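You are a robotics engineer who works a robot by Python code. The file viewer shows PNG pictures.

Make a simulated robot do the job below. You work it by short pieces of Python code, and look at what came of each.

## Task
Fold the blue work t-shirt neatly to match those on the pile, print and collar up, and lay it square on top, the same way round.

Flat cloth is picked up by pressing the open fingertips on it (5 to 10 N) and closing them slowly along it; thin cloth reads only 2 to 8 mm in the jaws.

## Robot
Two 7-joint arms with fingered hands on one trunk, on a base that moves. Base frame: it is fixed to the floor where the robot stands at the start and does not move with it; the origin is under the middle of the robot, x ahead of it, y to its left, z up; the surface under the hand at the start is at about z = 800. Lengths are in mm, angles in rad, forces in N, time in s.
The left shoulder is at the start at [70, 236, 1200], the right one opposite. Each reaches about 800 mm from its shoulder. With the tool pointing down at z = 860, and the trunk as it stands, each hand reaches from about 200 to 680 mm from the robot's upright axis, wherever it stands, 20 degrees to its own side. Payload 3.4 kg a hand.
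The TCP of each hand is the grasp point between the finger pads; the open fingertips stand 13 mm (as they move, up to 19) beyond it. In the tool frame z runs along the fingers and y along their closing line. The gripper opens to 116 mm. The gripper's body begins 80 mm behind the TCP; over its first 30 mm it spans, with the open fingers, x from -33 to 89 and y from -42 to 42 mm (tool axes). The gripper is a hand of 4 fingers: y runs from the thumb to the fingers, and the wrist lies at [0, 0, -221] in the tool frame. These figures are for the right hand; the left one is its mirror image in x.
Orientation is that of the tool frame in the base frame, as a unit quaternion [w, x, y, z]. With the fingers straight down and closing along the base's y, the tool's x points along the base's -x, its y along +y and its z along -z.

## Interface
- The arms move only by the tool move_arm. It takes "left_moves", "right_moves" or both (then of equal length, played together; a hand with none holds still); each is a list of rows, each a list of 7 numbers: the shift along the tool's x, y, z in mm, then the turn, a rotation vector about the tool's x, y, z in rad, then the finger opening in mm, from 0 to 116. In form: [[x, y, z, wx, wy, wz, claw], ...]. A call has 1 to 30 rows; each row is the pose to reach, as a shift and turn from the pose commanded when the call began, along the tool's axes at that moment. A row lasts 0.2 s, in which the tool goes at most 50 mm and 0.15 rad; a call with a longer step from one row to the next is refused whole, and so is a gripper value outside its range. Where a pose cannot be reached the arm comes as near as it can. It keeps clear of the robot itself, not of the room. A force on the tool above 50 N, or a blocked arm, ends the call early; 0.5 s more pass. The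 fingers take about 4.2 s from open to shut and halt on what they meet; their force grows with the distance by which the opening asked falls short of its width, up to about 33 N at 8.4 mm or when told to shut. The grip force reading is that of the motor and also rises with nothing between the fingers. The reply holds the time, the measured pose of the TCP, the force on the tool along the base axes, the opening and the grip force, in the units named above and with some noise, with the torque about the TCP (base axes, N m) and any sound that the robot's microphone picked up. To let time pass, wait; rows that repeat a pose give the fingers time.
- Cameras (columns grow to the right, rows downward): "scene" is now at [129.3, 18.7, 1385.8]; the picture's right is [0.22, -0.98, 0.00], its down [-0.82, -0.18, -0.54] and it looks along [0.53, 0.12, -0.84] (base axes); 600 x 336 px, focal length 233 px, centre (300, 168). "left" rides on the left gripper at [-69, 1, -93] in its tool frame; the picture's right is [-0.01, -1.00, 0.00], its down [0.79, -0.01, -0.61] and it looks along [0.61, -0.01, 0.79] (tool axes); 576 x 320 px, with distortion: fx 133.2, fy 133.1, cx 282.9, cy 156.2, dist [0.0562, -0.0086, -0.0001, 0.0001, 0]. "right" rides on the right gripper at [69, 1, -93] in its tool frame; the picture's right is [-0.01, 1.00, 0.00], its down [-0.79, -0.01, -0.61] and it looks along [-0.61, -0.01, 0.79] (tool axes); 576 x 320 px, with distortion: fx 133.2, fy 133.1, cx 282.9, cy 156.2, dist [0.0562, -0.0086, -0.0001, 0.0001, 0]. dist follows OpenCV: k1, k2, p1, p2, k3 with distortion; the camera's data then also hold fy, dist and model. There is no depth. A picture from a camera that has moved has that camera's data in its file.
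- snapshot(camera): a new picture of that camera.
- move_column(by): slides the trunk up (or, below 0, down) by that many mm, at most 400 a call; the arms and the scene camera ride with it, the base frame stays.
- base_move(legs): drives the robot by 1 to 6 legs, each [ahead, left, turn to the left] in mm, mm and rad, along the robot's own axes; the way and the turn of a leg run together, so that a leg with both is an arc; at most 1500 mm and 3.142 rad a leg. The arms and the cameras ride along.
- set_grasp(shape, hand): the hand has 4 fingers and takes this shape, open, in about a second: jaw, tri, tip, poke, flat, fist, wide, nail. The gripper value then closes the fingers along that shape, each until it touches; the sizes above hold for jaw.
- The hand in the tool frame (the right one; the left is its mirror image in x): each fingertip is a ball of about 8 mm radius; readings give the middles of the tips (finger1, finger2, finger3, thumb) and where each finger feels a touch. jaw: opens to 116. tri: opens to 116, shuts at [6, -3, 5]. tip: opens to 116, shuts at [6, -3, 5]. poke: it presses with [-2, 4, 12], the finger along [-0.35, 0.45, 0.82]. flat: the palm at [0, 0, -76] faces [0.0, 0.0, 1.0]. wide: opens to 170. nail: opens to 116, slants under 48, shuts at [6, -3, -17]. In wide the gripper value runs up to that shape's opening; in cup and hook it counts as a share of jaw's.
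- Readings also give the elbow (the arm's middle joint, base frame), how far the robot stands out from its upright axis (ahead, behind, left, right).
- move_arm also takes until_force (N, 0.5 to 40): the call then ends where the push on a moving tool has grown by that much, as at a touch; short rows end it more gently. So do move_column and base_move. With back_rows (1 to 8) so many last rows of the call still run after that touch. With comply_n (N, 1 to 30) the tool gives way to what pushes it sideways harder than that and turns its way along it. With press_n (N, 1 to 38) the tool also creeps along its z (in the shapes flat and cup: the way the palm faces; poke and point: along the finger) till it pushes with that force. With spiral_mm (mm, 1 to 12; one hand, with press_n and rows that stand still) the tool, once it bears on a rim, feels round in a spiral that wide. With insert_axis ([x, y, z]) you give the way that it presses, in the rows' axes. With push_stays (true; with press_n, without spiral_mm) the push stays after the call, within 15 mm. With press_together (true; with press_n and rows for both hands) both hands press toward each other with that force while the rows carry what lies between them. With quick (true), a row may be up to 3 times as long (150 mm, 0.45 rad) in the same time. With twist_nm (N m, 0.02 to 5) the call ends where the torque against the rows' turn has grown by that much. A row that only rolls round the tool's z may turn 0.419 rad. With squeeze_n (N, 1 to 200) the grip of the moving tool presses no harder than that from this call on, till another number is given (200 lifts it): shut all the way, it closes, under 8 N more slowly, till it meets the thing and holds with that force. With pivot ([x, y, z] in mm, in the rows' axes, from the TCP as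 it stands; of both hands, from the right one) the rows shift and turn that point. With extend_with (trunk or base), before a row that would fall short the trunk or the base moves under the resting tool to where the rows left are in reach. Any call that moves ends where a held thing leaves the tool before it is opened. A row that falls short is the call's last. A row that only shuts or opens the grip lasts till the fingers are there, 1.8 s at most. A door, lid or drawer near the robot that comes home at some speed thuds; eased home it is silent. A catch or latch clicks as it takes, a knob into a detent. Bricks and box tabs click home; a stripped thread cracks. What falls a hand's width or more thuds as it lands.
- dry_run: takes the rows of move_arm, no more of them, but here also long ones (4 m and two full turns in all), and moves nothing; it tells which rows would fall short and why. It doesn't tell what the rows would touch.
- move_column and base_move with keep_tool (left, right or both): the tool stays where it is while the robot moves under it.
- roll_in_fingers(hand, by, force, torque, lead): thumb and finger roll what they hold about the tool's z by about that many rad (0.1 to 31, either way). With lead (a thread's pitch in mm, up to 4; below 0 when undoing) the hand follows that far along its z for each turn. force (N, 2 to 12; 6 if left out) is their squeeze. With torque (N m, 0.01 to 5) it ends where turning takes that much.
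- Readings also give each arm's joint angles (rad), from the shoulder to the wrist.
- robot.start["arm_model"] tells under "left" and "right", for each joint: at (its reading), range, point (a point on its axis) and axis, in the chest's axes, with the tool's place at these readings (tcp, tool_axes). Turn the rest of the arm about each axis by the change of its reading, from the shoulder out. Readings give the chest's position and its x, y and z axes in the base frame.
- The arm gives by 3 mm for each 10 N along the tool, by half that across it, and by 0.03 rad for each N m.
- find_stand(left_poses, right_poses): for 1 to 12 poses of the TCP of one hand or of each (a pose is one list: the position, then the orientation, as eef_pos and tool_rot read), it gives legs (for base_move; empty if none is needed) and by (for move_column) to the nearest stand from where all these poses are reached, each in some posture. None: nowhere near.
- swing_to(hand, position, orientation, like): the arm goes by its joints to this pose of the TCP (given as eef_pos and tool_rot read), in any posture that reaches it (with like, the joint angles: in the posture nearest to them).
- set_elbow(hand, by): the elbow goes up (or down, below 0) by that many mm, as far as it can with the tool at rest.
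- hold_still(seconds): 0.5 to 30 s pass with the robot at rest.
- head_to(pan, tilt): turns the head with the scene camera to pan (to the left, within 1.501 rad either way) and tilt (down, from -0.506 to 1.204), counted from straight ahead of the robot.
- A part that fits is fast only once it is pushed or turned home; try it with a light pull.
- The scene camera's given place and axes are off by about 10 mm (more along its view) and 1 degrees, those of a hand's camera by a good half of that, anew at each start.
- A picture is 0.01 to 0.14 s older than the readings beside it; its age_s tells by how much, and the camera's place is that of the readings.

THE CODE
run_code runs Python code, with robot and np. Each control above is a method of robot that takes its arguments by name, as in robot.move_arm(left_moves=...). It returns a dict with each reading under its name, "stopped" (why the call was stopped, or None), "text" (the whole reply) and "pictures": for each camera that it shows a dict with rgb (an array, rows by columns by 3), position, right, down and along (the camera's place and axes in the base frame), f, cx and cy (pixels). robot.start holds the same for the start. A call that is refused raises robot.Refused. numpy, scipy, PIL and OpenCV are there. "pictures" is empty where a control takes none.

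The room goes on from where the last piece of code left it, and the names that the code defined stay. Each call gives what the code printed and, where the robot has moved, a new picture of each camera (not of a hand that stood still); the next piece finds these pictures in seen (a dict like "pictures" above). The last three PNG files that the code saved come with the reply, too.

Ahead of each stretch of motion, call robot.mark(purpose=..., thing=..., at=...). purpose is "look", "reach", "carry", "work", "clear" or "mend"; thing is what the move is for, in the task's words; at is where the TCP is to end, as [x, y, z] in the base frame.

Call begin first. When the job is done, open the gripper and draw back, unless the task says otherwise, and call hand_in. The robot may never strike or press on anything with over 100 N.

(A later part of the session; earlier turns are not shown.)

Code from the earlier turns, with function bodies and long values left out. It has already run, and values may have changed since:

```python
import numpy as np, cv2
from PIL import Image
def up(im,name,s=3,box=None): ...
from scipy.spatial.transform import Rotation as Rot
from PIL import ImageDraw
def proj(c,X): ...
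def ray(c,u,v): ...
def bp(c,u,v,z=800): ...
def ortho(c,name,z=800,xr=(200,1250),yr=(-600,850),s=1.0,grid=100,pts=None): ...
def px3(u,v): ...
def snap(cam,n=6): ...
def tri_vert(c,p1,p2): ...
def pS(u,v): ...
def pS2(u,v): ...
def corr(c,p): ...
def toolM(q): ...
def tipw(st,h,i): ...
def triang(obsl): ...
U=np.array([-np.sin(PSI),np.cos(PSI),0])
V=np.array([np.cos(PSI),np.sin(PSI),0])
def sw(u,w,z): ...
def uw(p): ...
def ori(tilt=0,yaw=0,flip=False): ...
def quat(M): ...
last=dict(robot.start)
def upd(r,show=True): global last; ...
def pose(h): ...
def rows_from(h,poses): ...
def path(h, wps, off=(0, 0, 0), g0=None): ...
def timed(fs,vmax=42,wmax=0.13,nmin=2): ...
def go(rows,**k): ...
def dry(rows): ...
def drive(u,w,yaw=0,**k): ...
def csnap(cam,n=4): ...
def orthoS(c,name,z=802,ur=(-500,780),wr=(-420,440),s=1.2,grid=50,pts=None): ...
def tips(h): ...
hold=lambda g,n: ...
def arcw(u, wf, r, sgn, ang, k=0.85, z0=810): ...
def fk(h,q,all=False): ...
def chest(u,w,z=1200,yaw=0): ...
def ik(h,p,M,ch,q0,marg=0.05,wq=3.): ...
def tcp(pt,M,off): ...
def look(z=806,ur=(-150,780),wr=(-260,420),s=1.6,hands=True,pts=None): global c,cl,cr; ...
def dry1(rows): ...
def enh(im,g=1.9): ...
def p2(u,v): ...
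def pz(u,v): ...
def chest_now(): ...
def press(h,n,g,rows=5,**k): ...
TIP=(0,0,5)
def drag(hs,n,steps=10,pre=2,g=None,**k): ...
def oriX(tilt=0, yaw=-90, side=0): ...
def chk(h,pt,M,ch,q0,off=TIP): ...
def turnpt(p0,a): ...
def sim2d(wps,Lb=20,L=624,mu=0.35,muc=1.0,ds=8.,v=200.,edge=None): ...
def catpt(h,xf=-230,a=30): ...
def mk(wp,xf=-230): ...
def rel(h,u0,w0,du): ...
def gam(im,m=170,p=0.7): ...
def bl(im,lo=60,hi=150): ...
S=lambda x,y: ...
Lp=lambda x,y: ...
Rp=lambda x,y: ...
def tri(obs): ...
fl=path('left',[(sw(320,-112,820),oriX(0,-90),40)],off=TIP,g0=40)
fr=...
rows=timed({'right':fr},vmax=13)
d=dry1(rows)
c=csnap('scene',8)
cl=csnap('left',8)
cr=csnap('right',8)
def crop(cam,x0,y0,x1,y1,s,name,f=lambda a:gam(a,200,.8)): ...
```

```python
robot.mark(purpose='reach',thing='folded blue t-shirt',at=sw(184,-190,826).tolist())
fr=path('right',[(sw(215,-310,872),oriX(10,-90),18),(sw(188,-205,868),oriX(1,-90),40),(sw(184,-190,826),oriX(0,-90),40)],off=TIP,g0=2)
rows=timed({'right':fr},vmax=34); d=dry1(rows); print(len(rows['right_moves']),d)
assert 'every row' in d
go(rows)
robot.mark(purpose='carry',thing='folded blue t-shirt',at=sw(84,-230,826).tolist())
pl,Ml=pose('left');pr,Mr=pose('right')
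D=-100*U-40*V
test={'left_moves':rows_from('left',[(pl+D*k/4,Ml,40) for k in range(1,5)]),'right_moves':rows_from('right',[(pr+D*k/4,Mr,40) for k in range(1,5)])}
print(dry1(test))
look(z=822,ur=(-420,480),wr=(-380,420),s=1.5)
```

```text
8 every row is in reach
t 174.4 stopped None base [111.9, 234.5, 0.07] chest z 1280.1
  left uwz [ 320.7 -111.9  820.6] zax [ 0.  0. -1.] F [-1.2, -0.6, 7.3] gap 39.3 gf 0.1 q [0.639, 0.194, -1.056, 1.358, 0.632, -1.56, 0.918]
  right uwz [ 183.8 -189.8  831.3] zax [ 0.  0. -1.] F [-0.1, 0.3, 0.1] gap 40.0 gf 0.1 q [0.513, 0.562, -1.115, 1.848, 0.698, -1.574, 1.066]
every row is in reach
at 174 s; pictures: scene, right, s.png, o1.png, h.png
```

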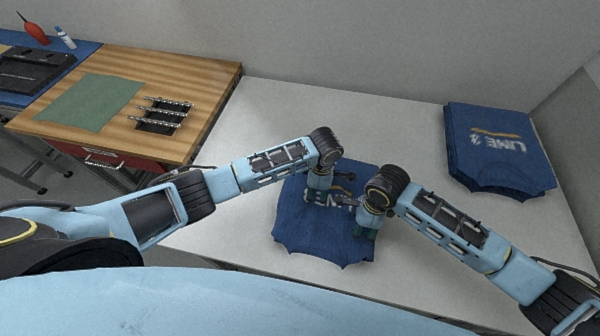

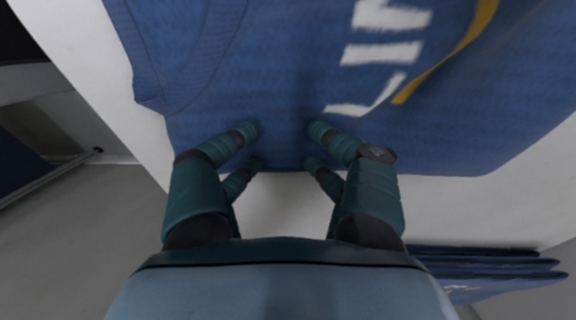

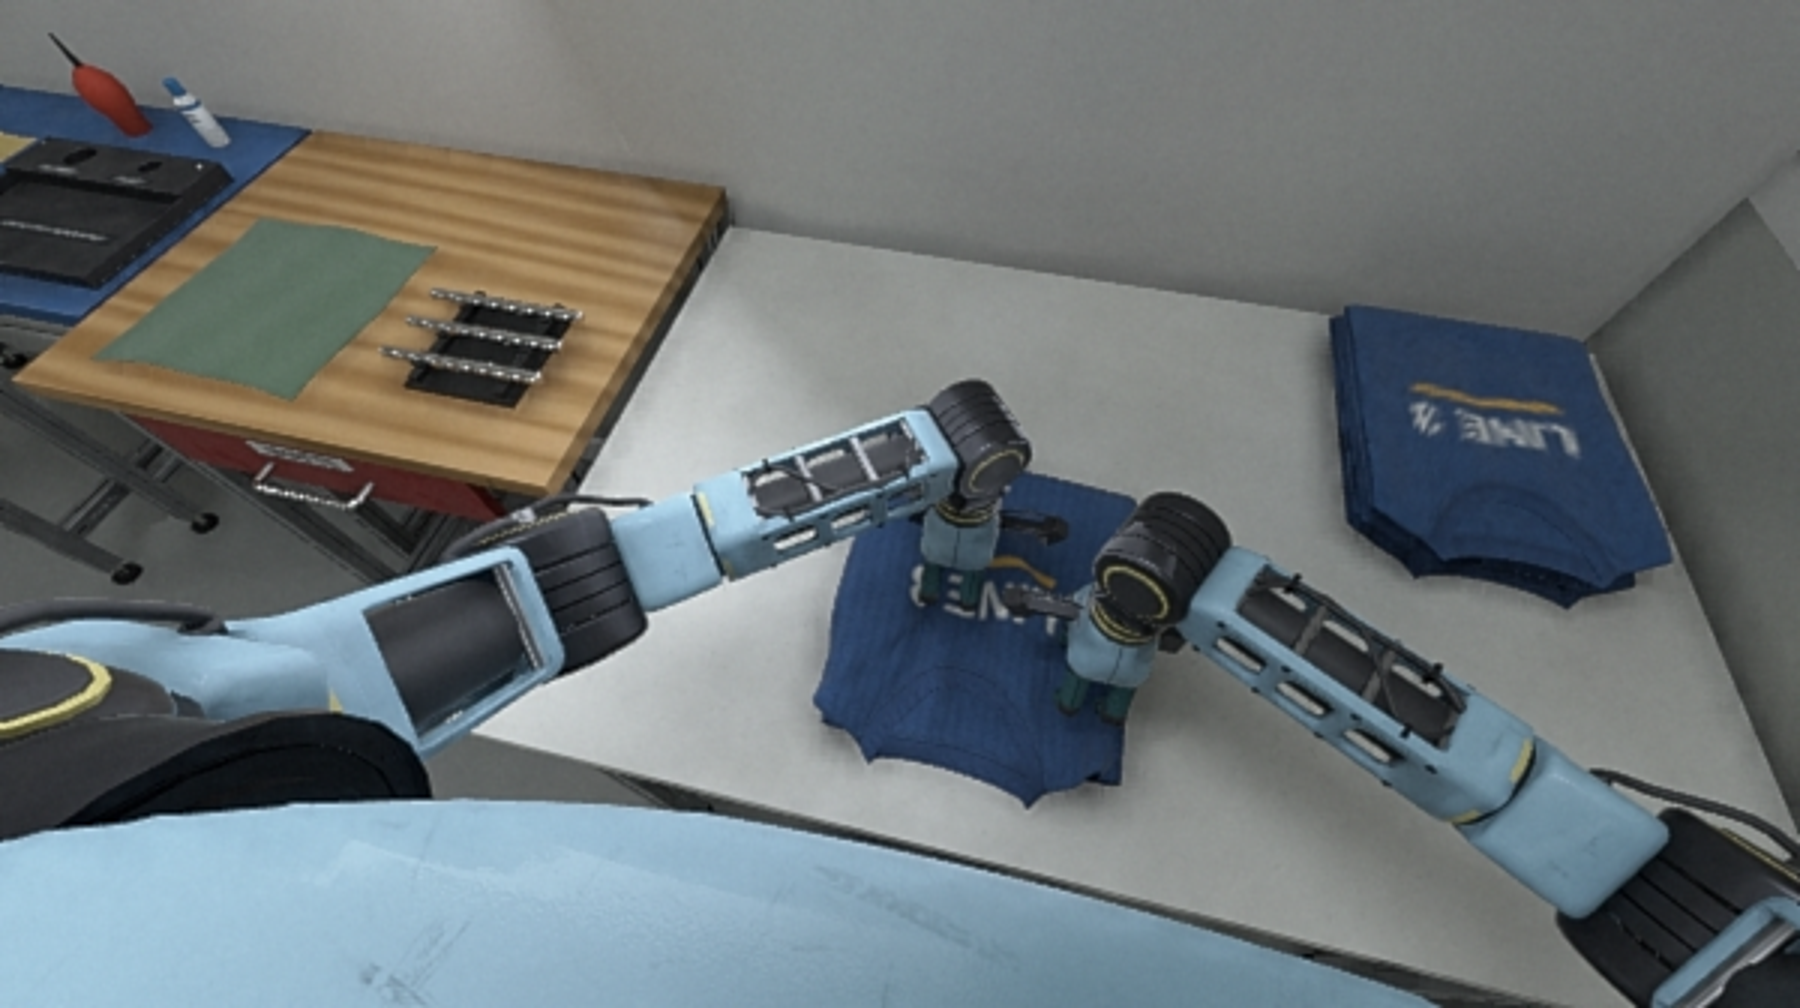

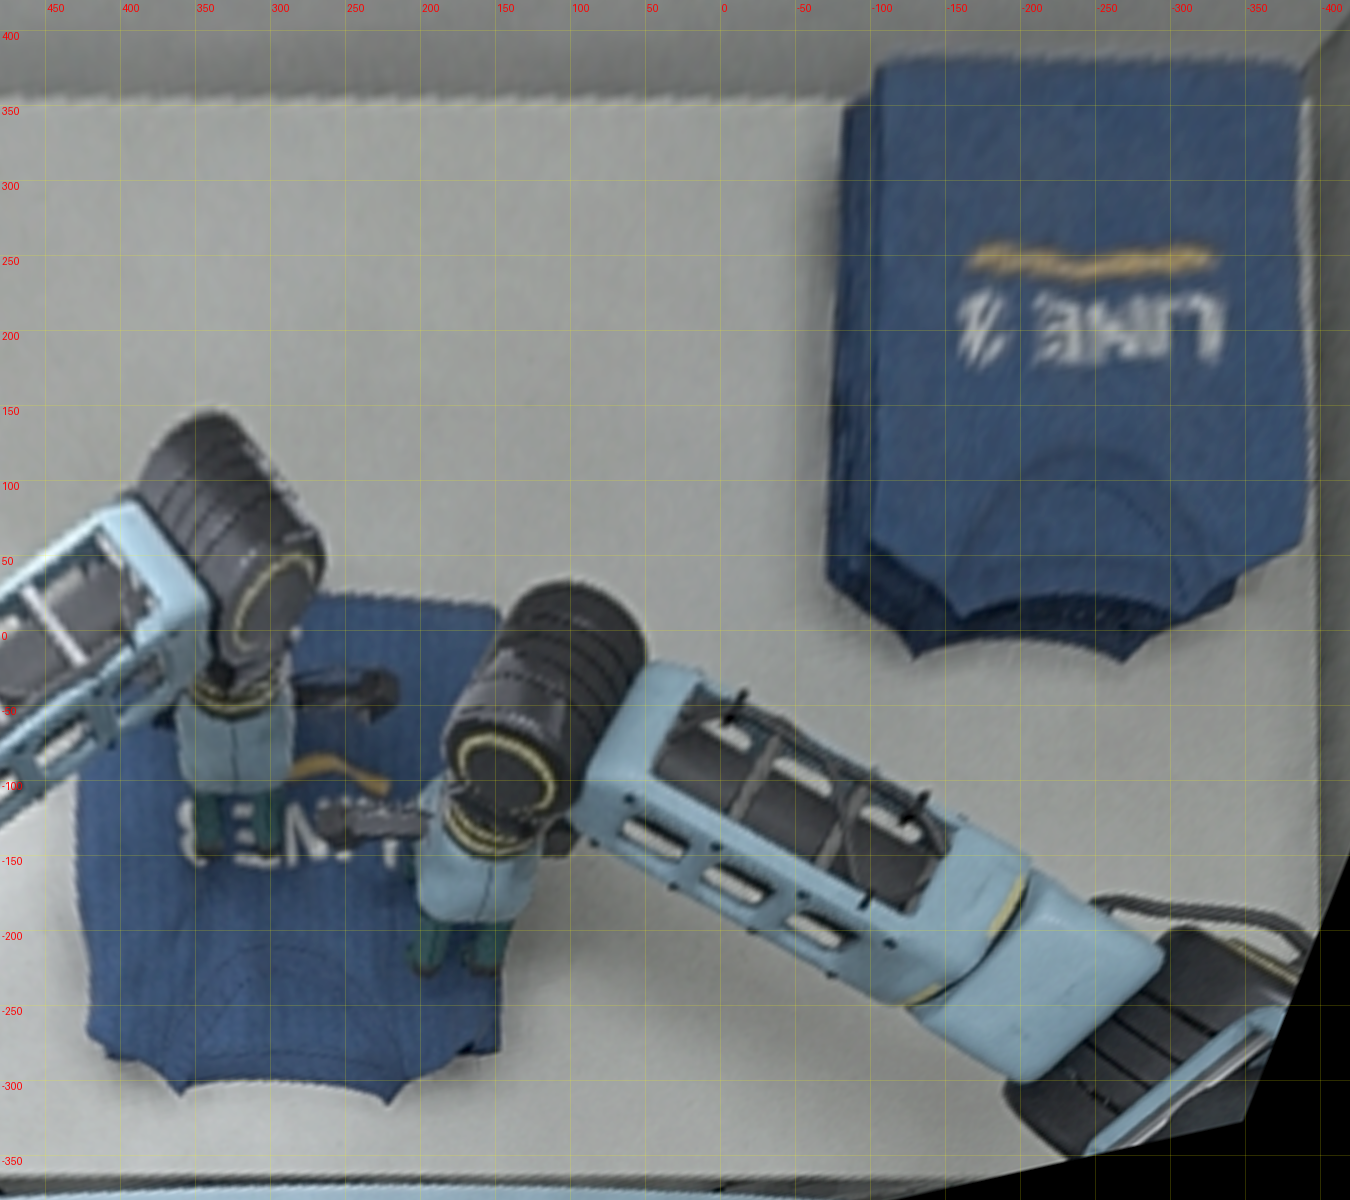

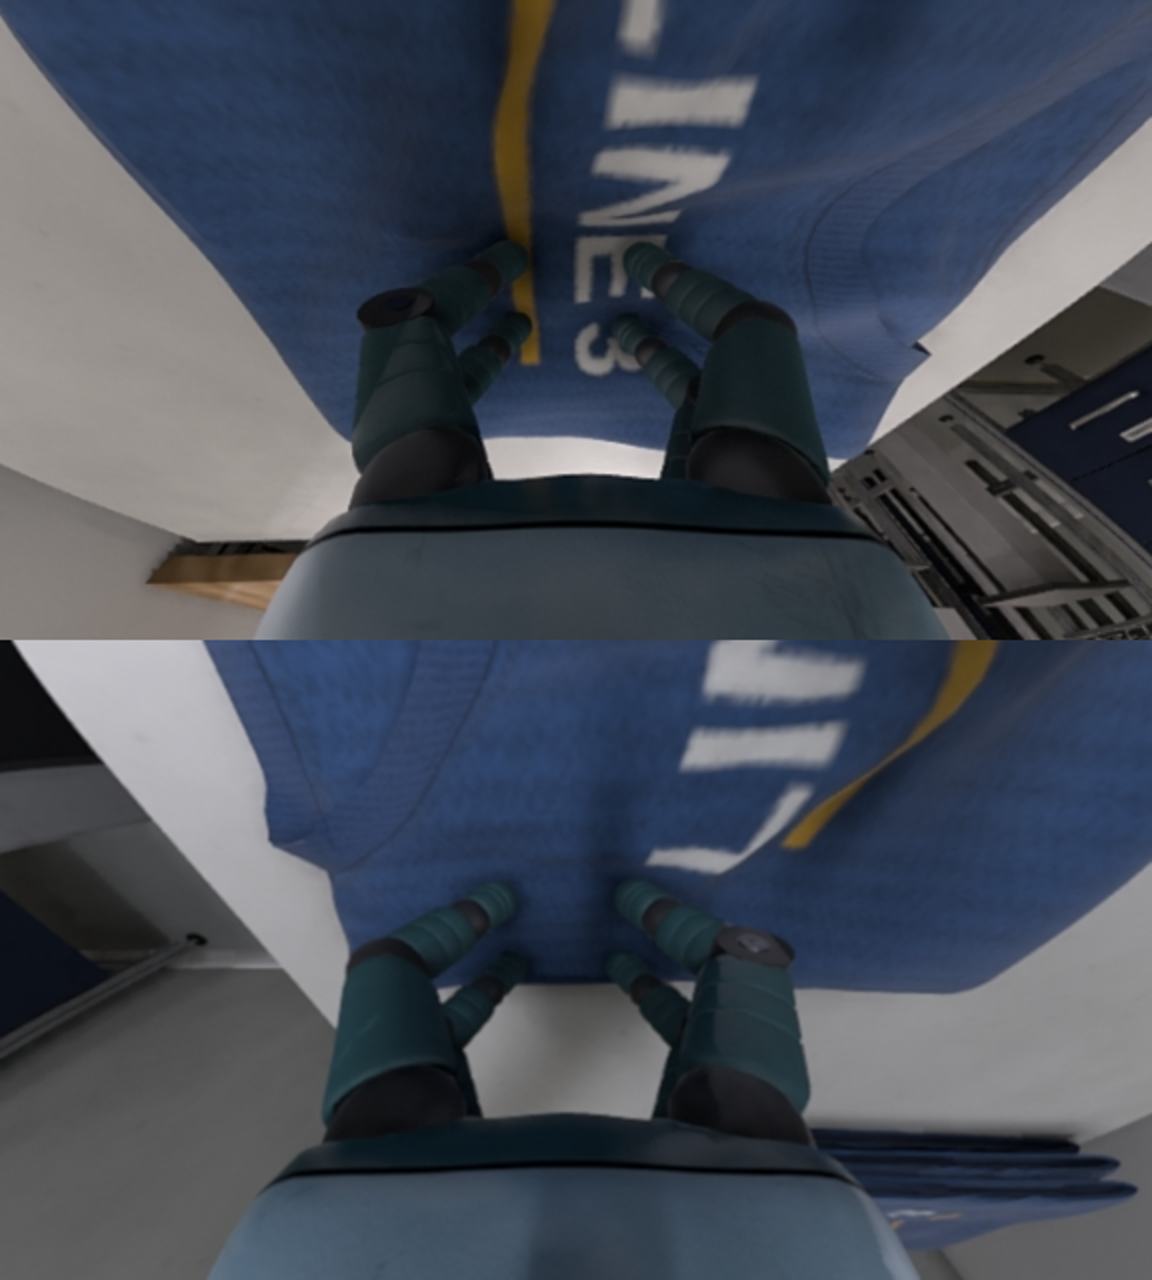

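```python
drag({'left':(-100,-42),'right':(-100,-42)},6,steps=8,pre=5,g={'left':40,'right':40})
look(z=822,ur=(-420,480),wr=(-380,420),s=1.5)
```

```text
t 177.6 stopped None base [111.9, 234.5, 0.07] chest z 1280.1
  left uwz [ 221.3 -153.7  820.8] zax [ 0.  0. -1.] F [-0.3, 1.5, 4.5] gap 39.8 gf 0.0 q [0.628, -0.068, -1.136, 1.216, 0.531, -1.573, 1.059]
  right uwz [  85.2 -231.2  822.3] zax [ 0.01  0.01 -1.  ] F [1.1, 2.9, 5.9] gap 39.3 gf 0.0 q [0.346, 0.934, -1.04, 2.063, 0.749, -1.401, 1.0]
at 178 s; pictures: scene, right, left, s.png, o1.png, h.png
```

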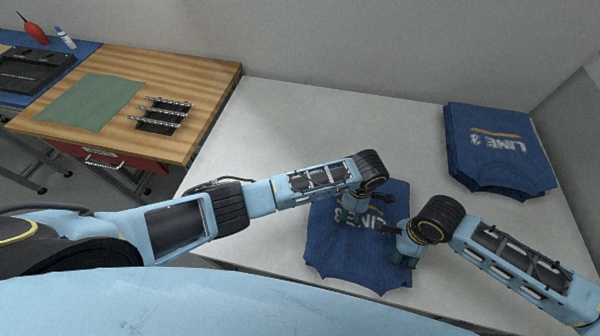

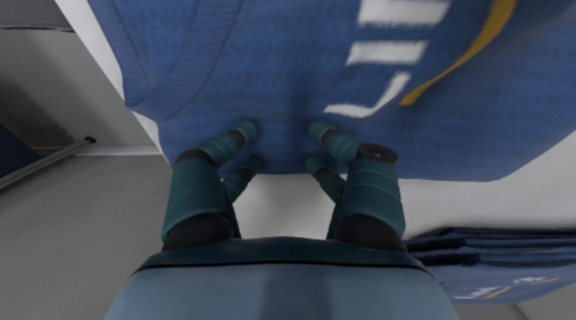

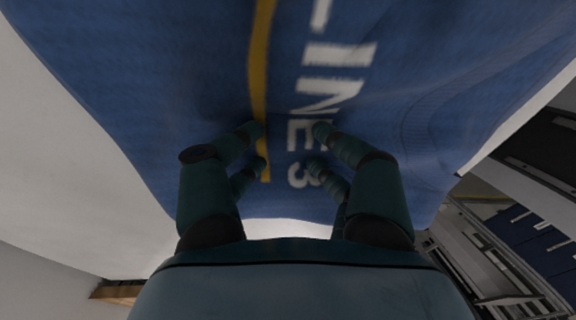

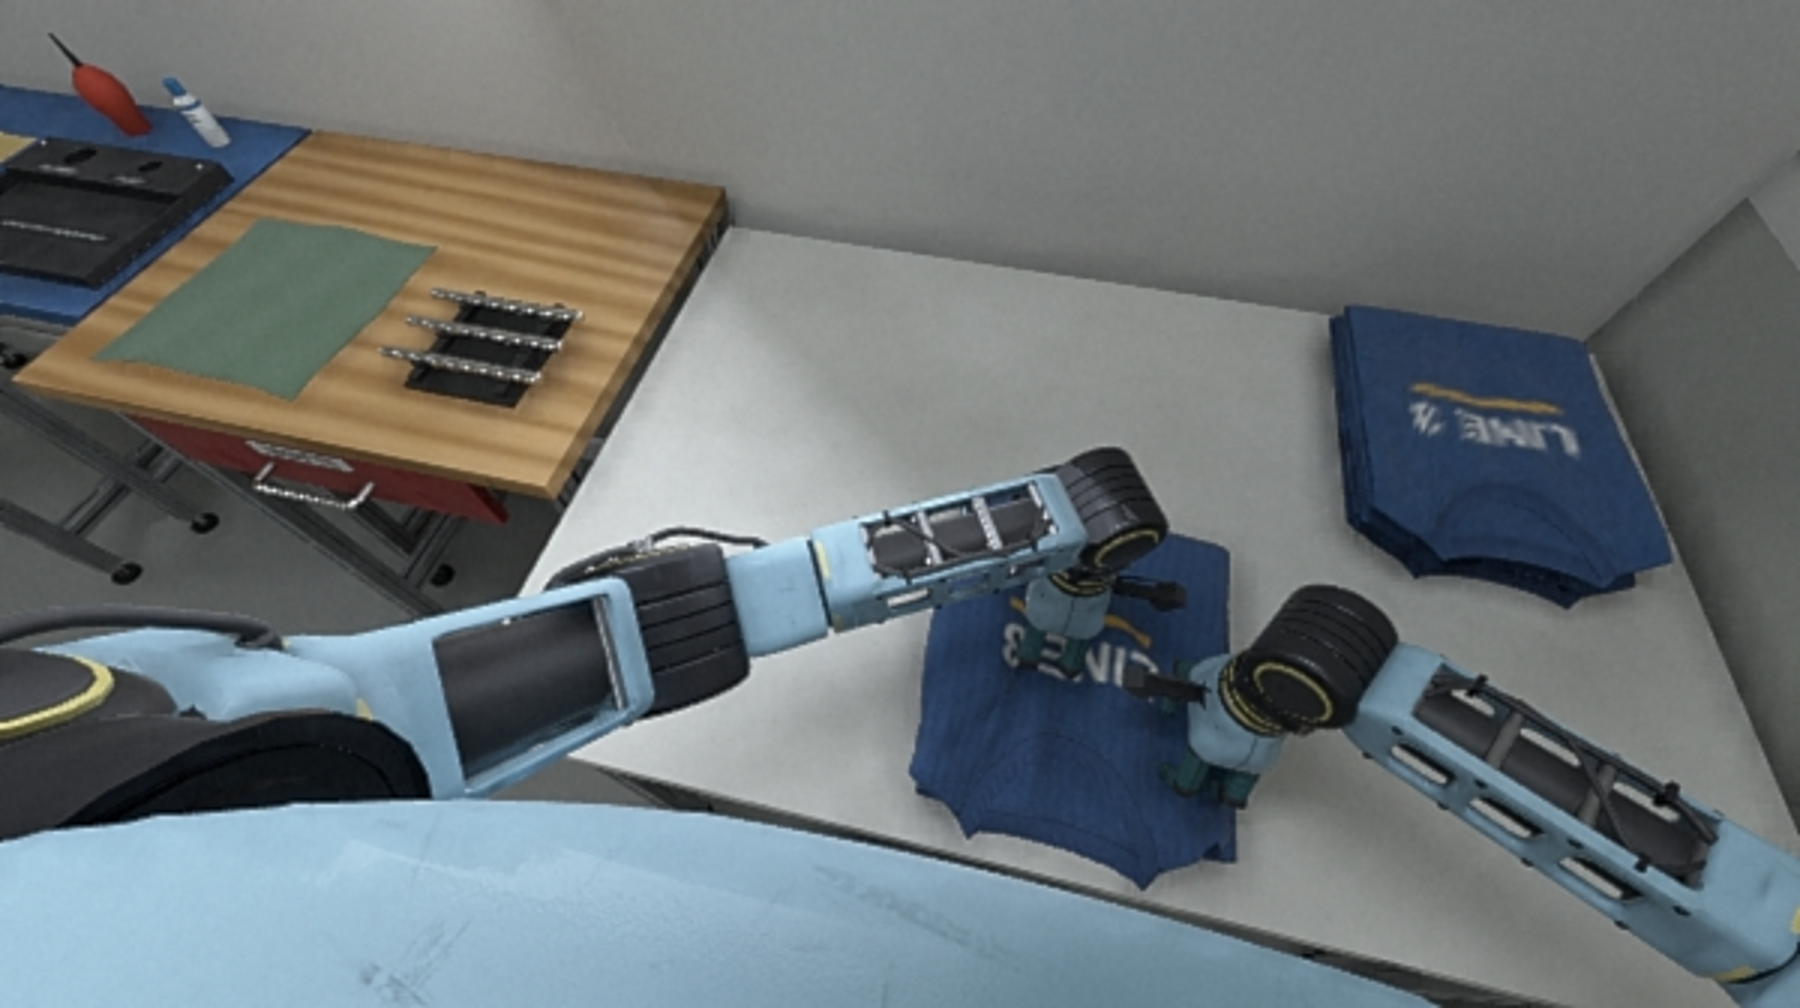

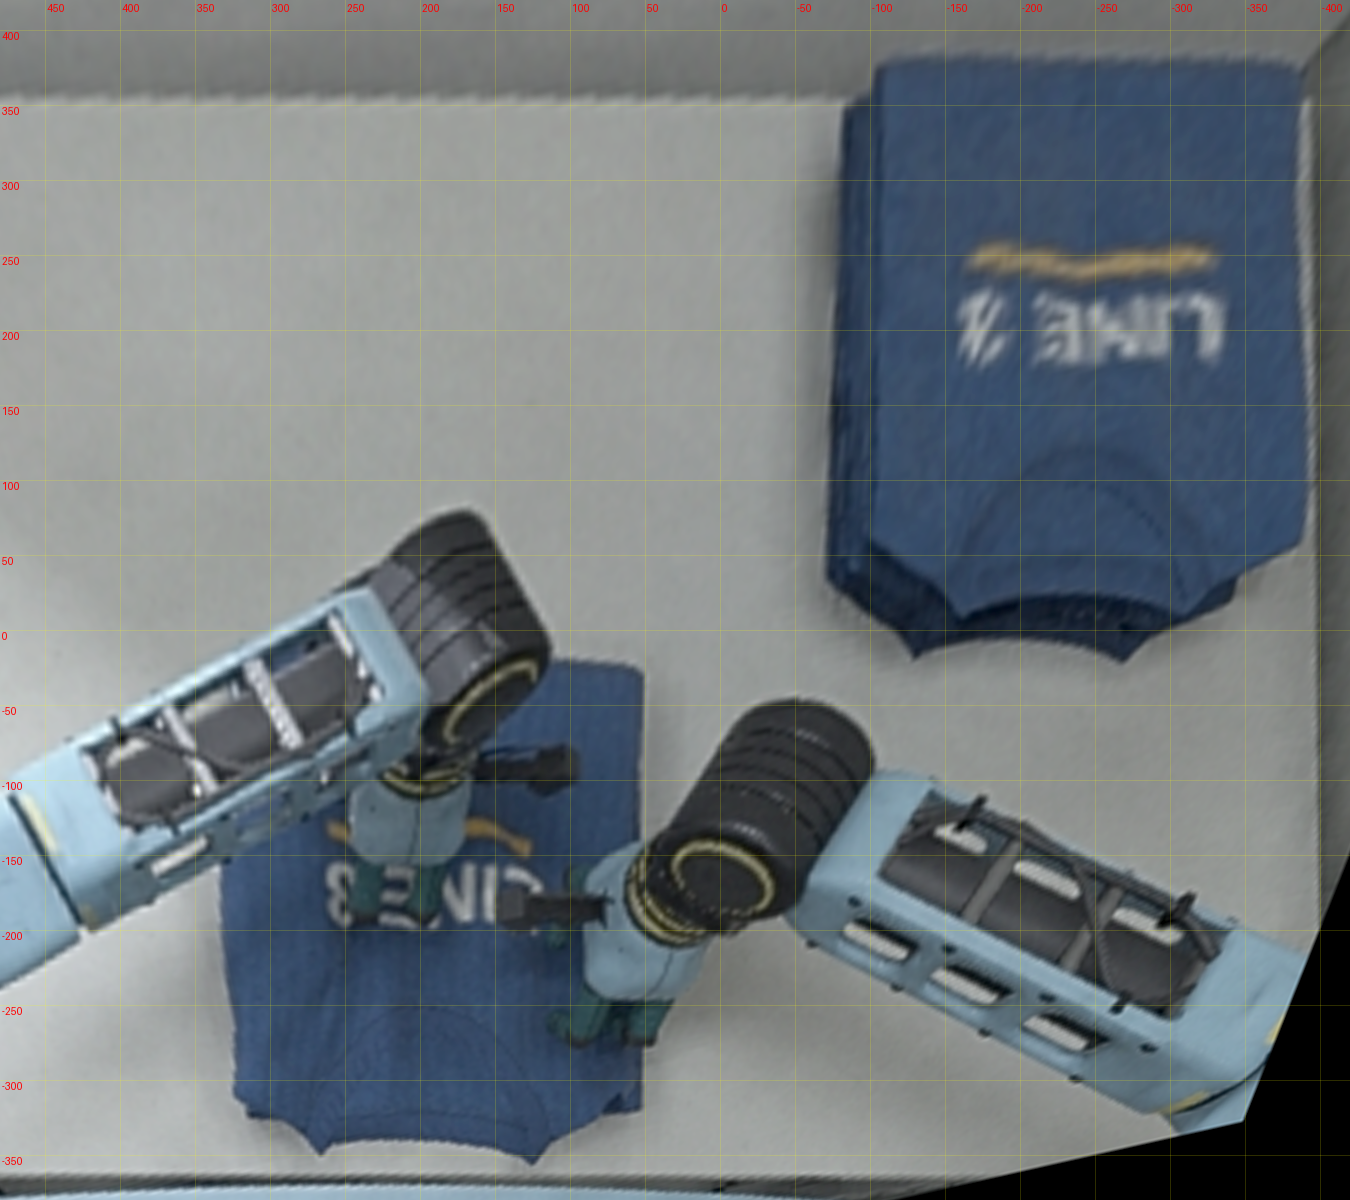

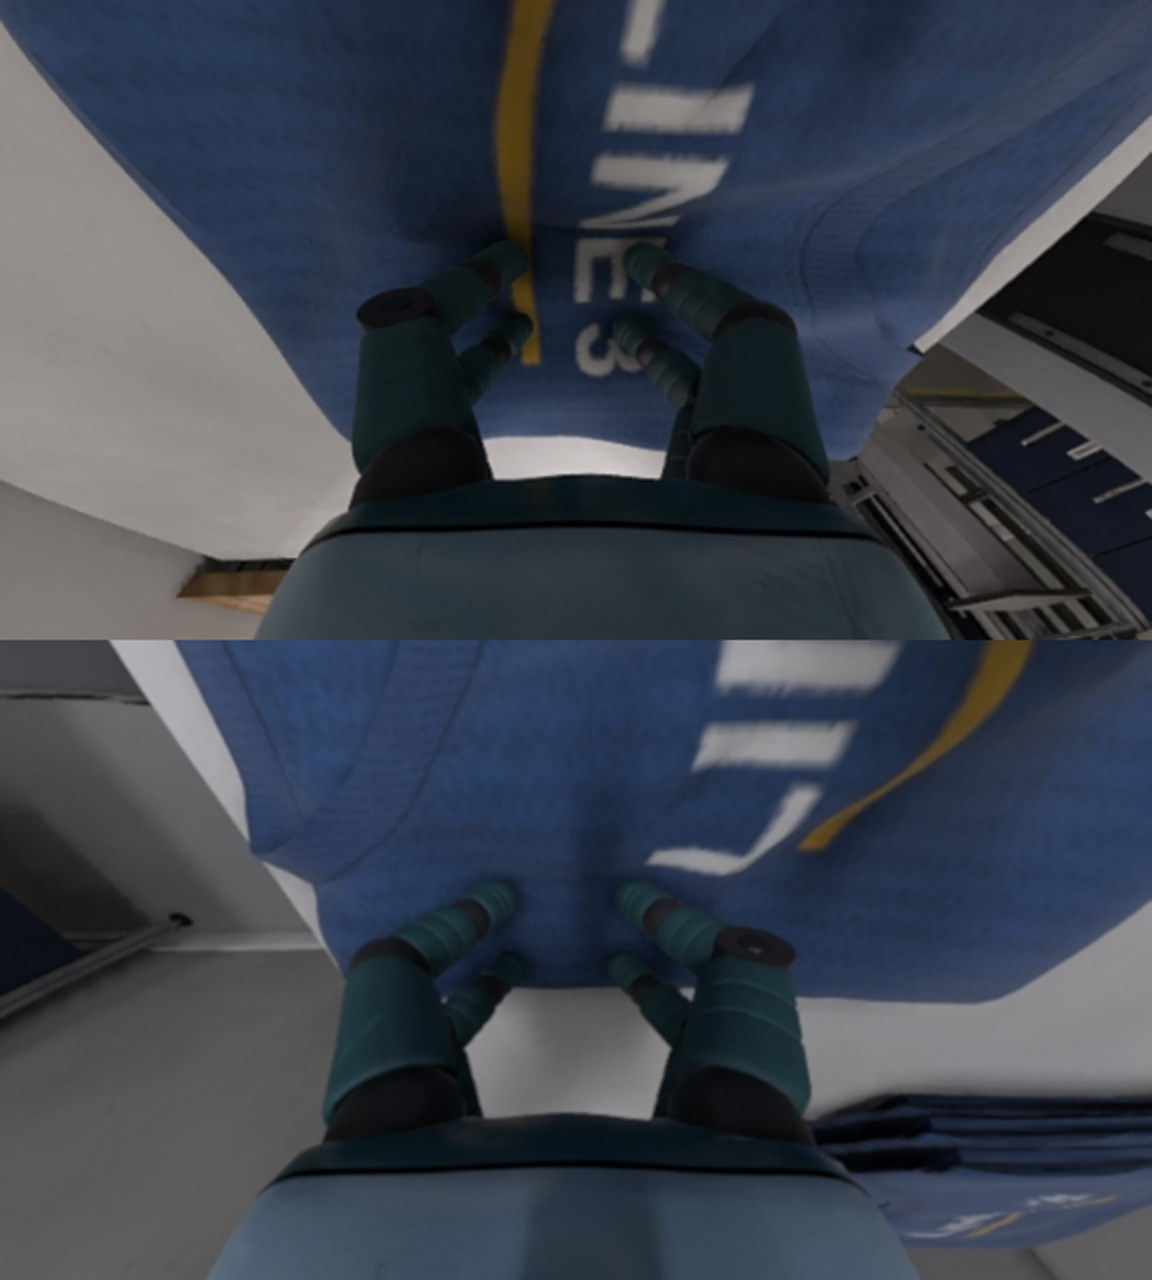

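```python
robot.mark(purpose='carry',thing='folded blue t-shirt',at=sw(-305,-235,822).tolist())
x,y,hd=last['robot x, y, heading']; print(uw(np.array([x,y,0])))
b=uw(np.array([x,y,0.]))
drive(b[0]-385,b[1]-4)
x,y,hd=last['robot x, y, heading']; print(uw(np.array([x,y,0])))
look(z=822,ur=(-480,200),wr=(-380,420),s=1.6)
```

```text
[ 288.42639753 -555.11554942    0.        ]
leg [-3.867976662349473, -385.00135657839814, 0.0006858347057703412]
t 187.9 stopped stopped in leg 1: the robot was blocked (the scanner: something stands in an arm's way); the commanded pose is now the measured one base [123.8, 8.8, 0.068] chest z 1280.0
  left uwz [  -5.8 -155.3  822.1] zax [-0.    0.01 -1.  ] F [-1.5, -0.1, 2.4] gap 39.3 gf 0.0 q [0.634, -0.073, -1.134, 1.21, 0.534, -1.578, 1.056]
  right uwz [-141.3 -233.2  823.5] zax [ 0.01  0.   -1.  ] F [-0.4, 0.1, 2.6] gap 39.3 gf 0.0 q [0.349, 0.932, -1.04, 2.065, 0.75, -1.41, 1.0]
[  62.44955525 -559.18577687    0.        ]
at 188 s; pictures: scene, right, left, s.png, o1.png, h.png
```

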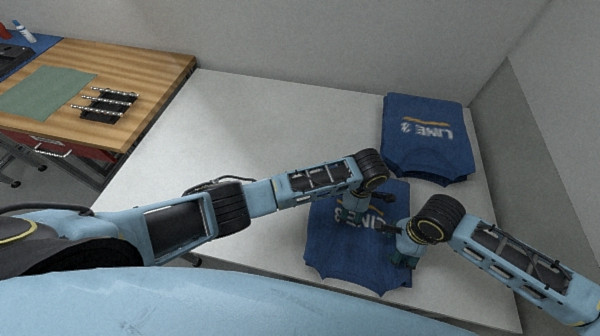

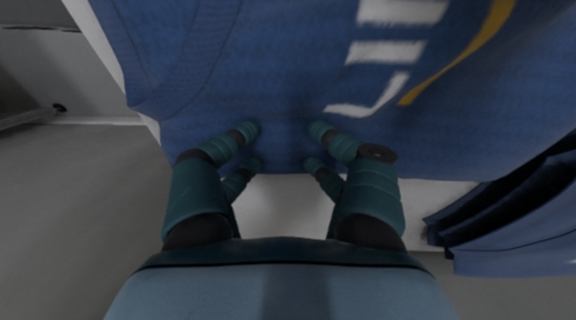

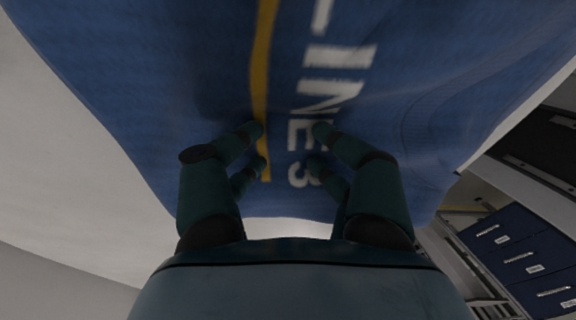

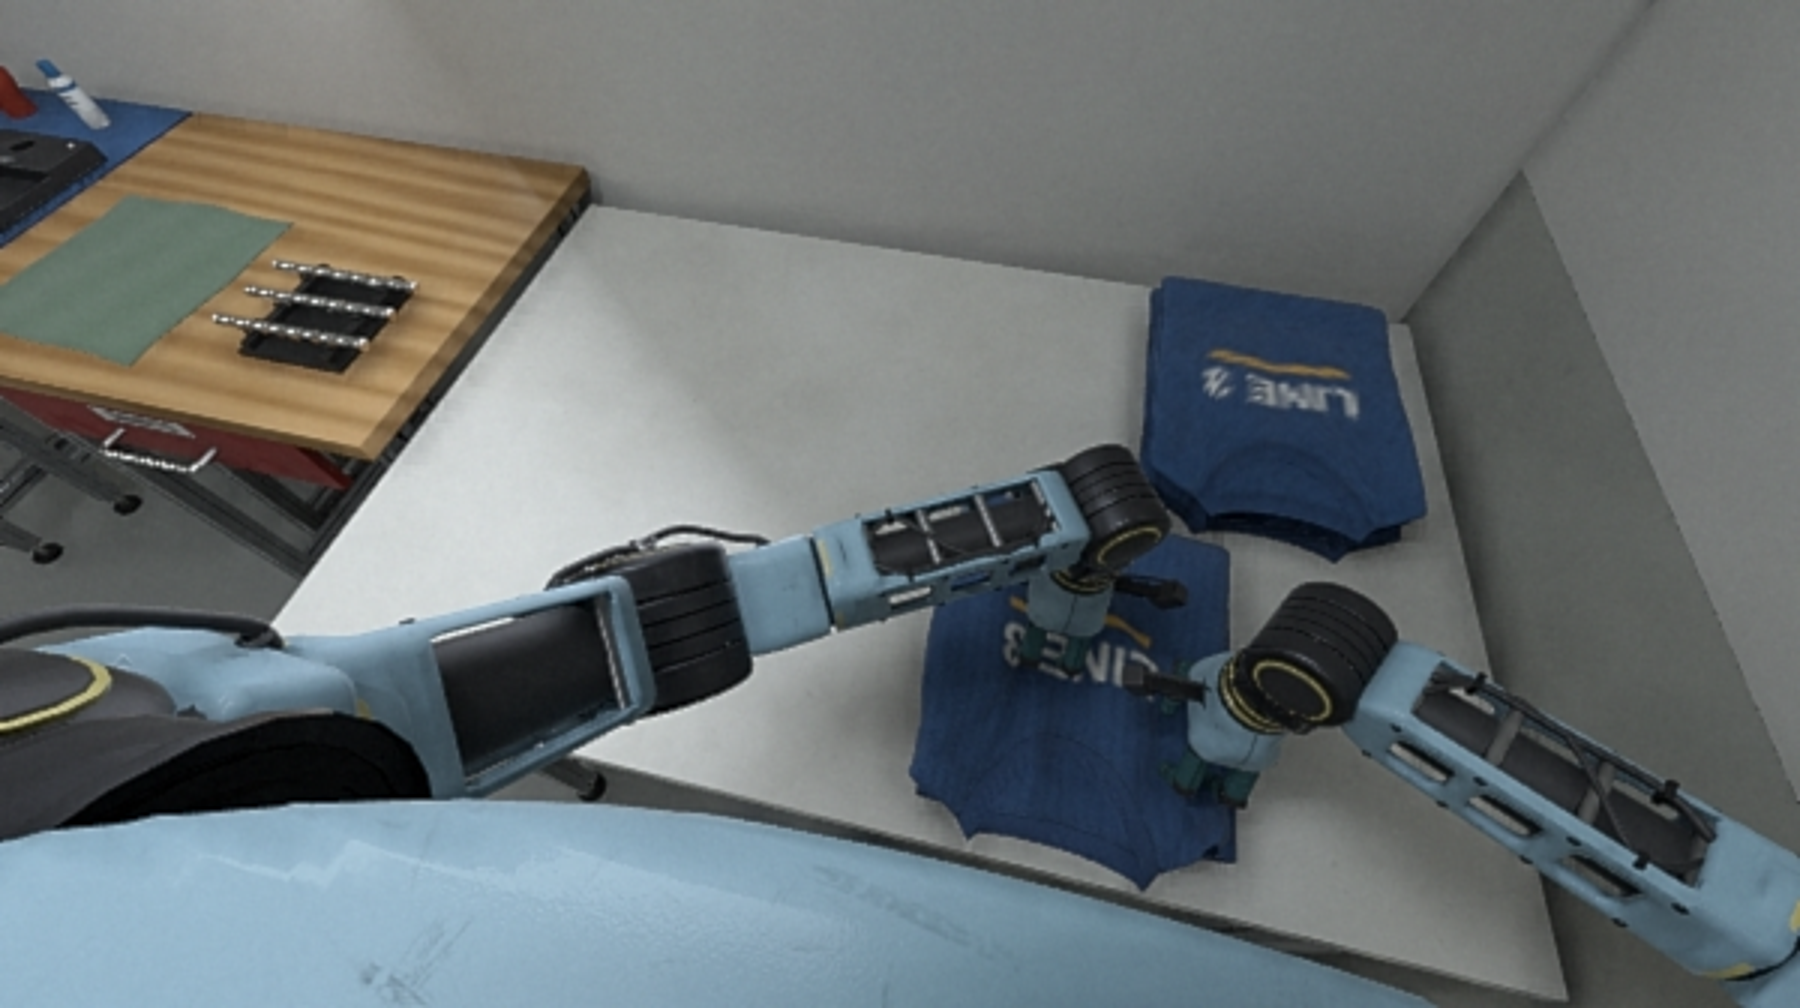

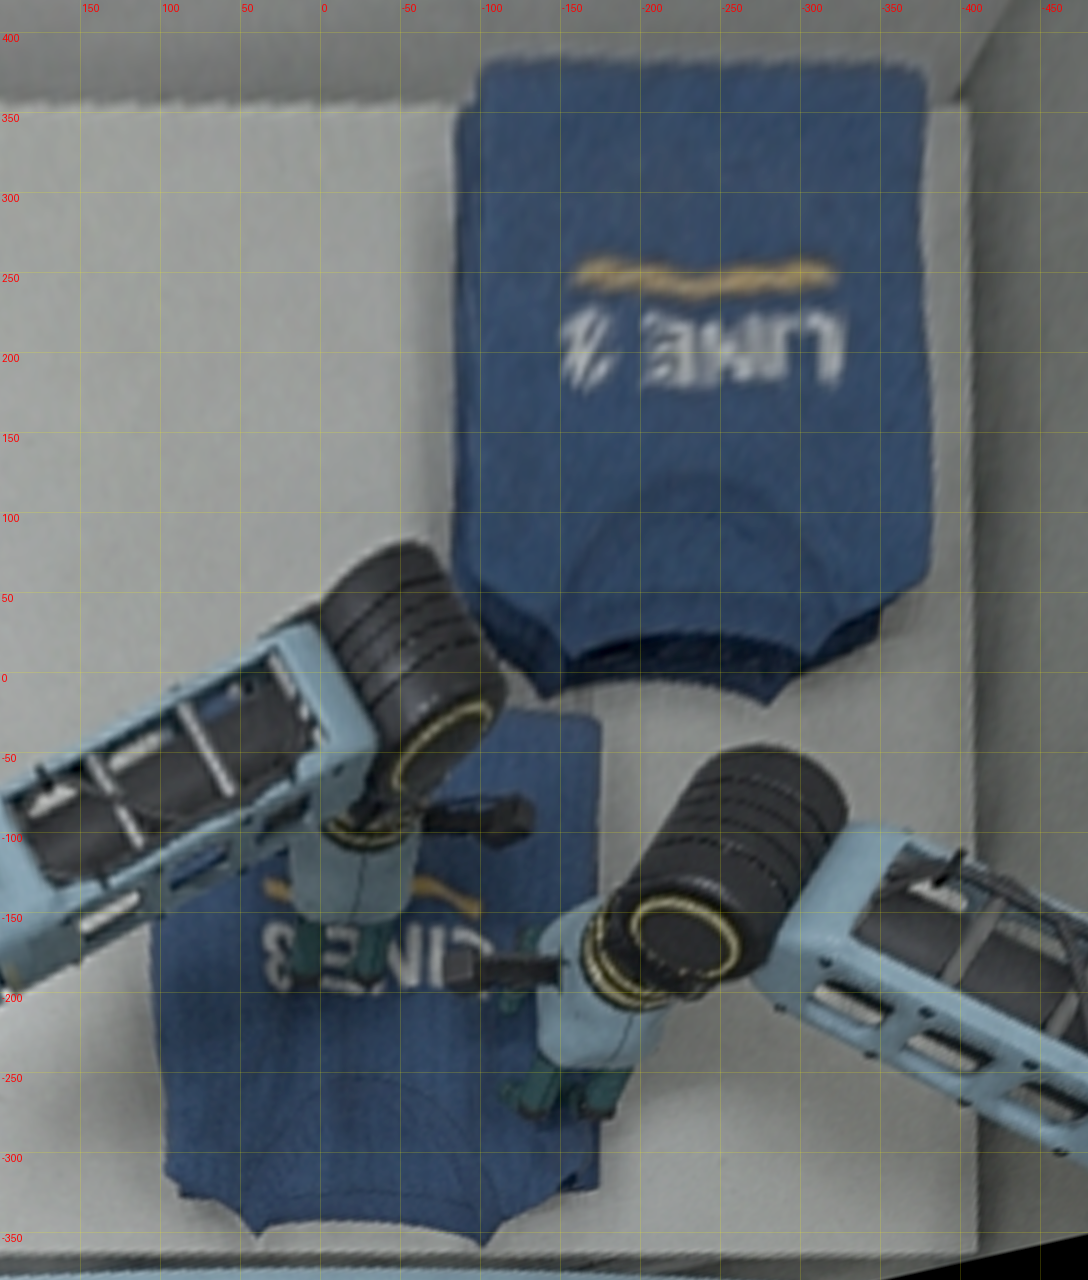

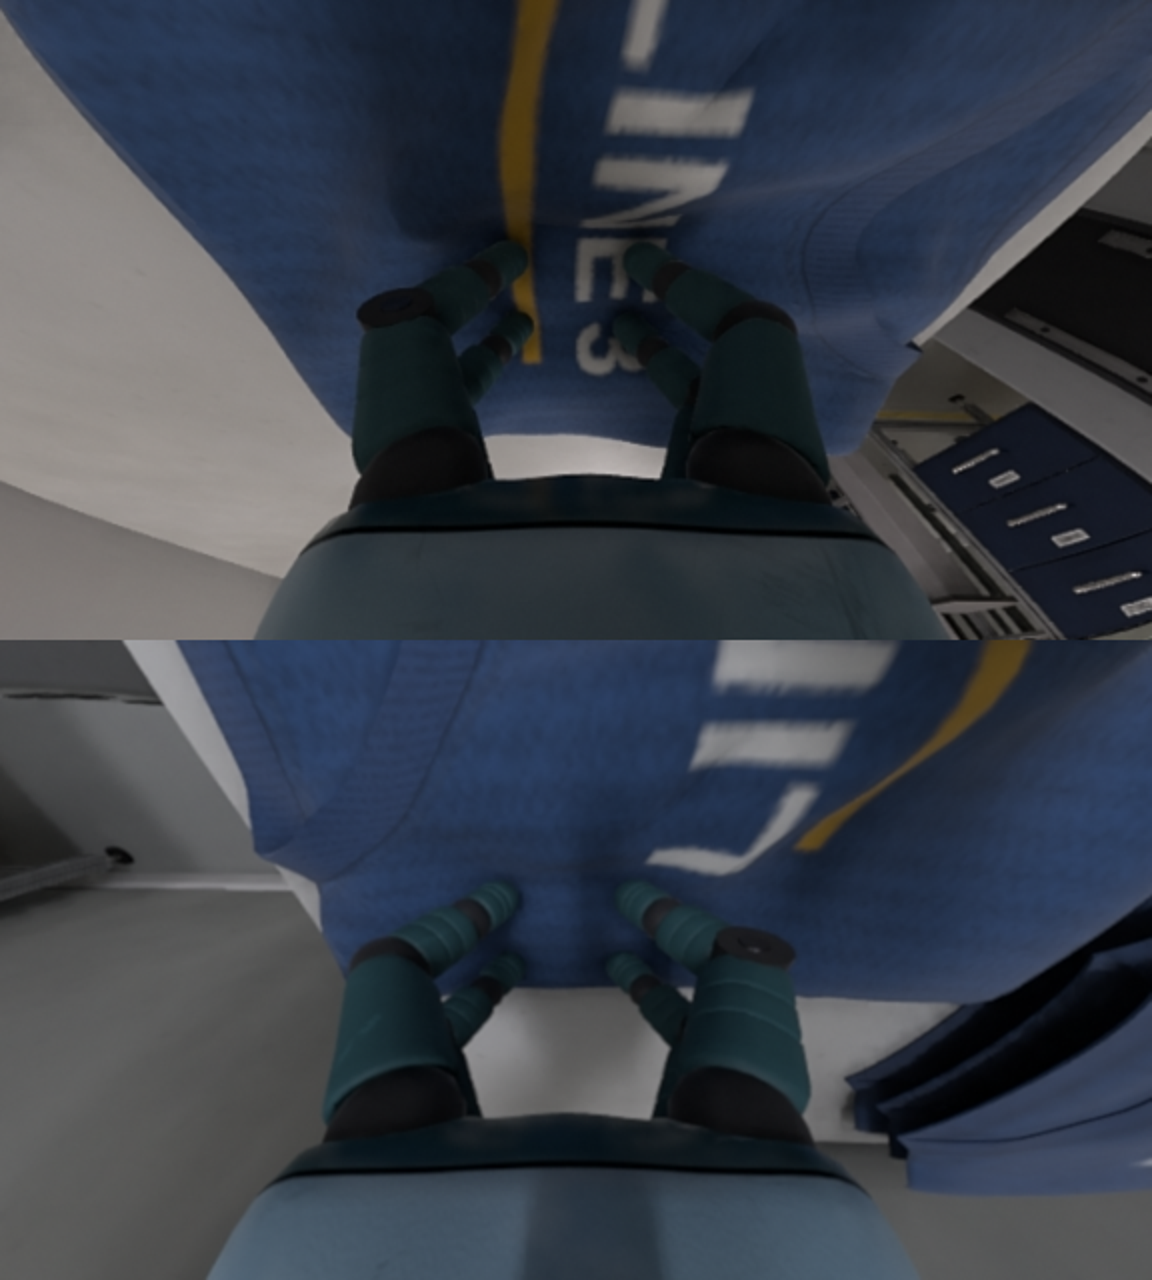

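```python
print(last['text'][-900:])
print('elbows',uw(np.array(last['left_elbow'])).round(),uw(np.array(last['right_elbow'])).round())
import copy
c_old=dict(c); Rz=Rot.from_euler('z',0.002).as_matrix()
c_old['position']=c['position']+226*U+4*V
for k in('right','down','along'): c_old[k]=Rz@np.array(c[k])
print('junction',tri([(c,(1525/3-.5,172/3-.5)),(c_old,(1745/3-.5,200/3-.5))]))
print('table corner',tri([(c,(1405/3-.5,325/3-.5)),(c_old,(1592/3-.5,355/3-.5))]))
print('baseboard',[uw(bp(cr,x/2,(y-640)/2,0)).round() for x,y in[(140,880),(280,885),(120,858)]])
up(gam(c['rgb'][:,400:600],220,1),'z.png',4)
```

```text
.578, 1.056]
left_elbow: [351.0, 213.0, 1069.0]
right_eef_pos: [463.4, -171.4, 823.5]
right_tool_rot: [0.001, 0.68, 0.733, 0.003]
right_wrist_force: [-0.4, 0.1, 2.6]
right_moment: [0.01, 0.05, 0.01]
right_finger_gap: 39.3
right_gripper_force: 0.0
right_shape: jaw
right_fingertips: [[19.1, 28.0, 5.6], [-18.3, 28.5, 4.5], [-19.1, -27.6, 4.3], [18.8, -28.2, 5.2]]
right_joint angles: [0.349, 0.932, -1.04, 2.065, 0.75, -1.41, 1.0]
right_elbow: [302.0, -423.0, 1113.0]
trunk travel left (down, up): [-787.0, 153.0]
robot x, y, heading: [123.8, 8.8, 0.068]
stands out: [460.0, 260.0, 290.0, 510.0]
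chest position: [127.0, 5.3, 1280.0]
chest axes: [[0.9975, 0.0712, -0.0014], [-0.0712, 0.9975, 0.001], [0.0015, -0.0009, 1.0]]
head pan, tilt: [0.218, 0.993]
stops so far: 1
stopped in leg 1: the robot was blocked (the scanner: something stands in an arm's way); the commanded pose is now the measured one
elbows [ 250. -318. 1069.] [-381. -412. 1113.]
junction (array([-467.,  472.,  967.]), [0.6, 0.6])
table corner (array([-427.,  397.,  788.]), [0.2, 0.2])
baseboard [array([ -454., -1653.,     0.]), array([ -468., -1222.,     0.]), array([ -381., -1646.,     0.])]
at 188 s; pictures: z.png
```

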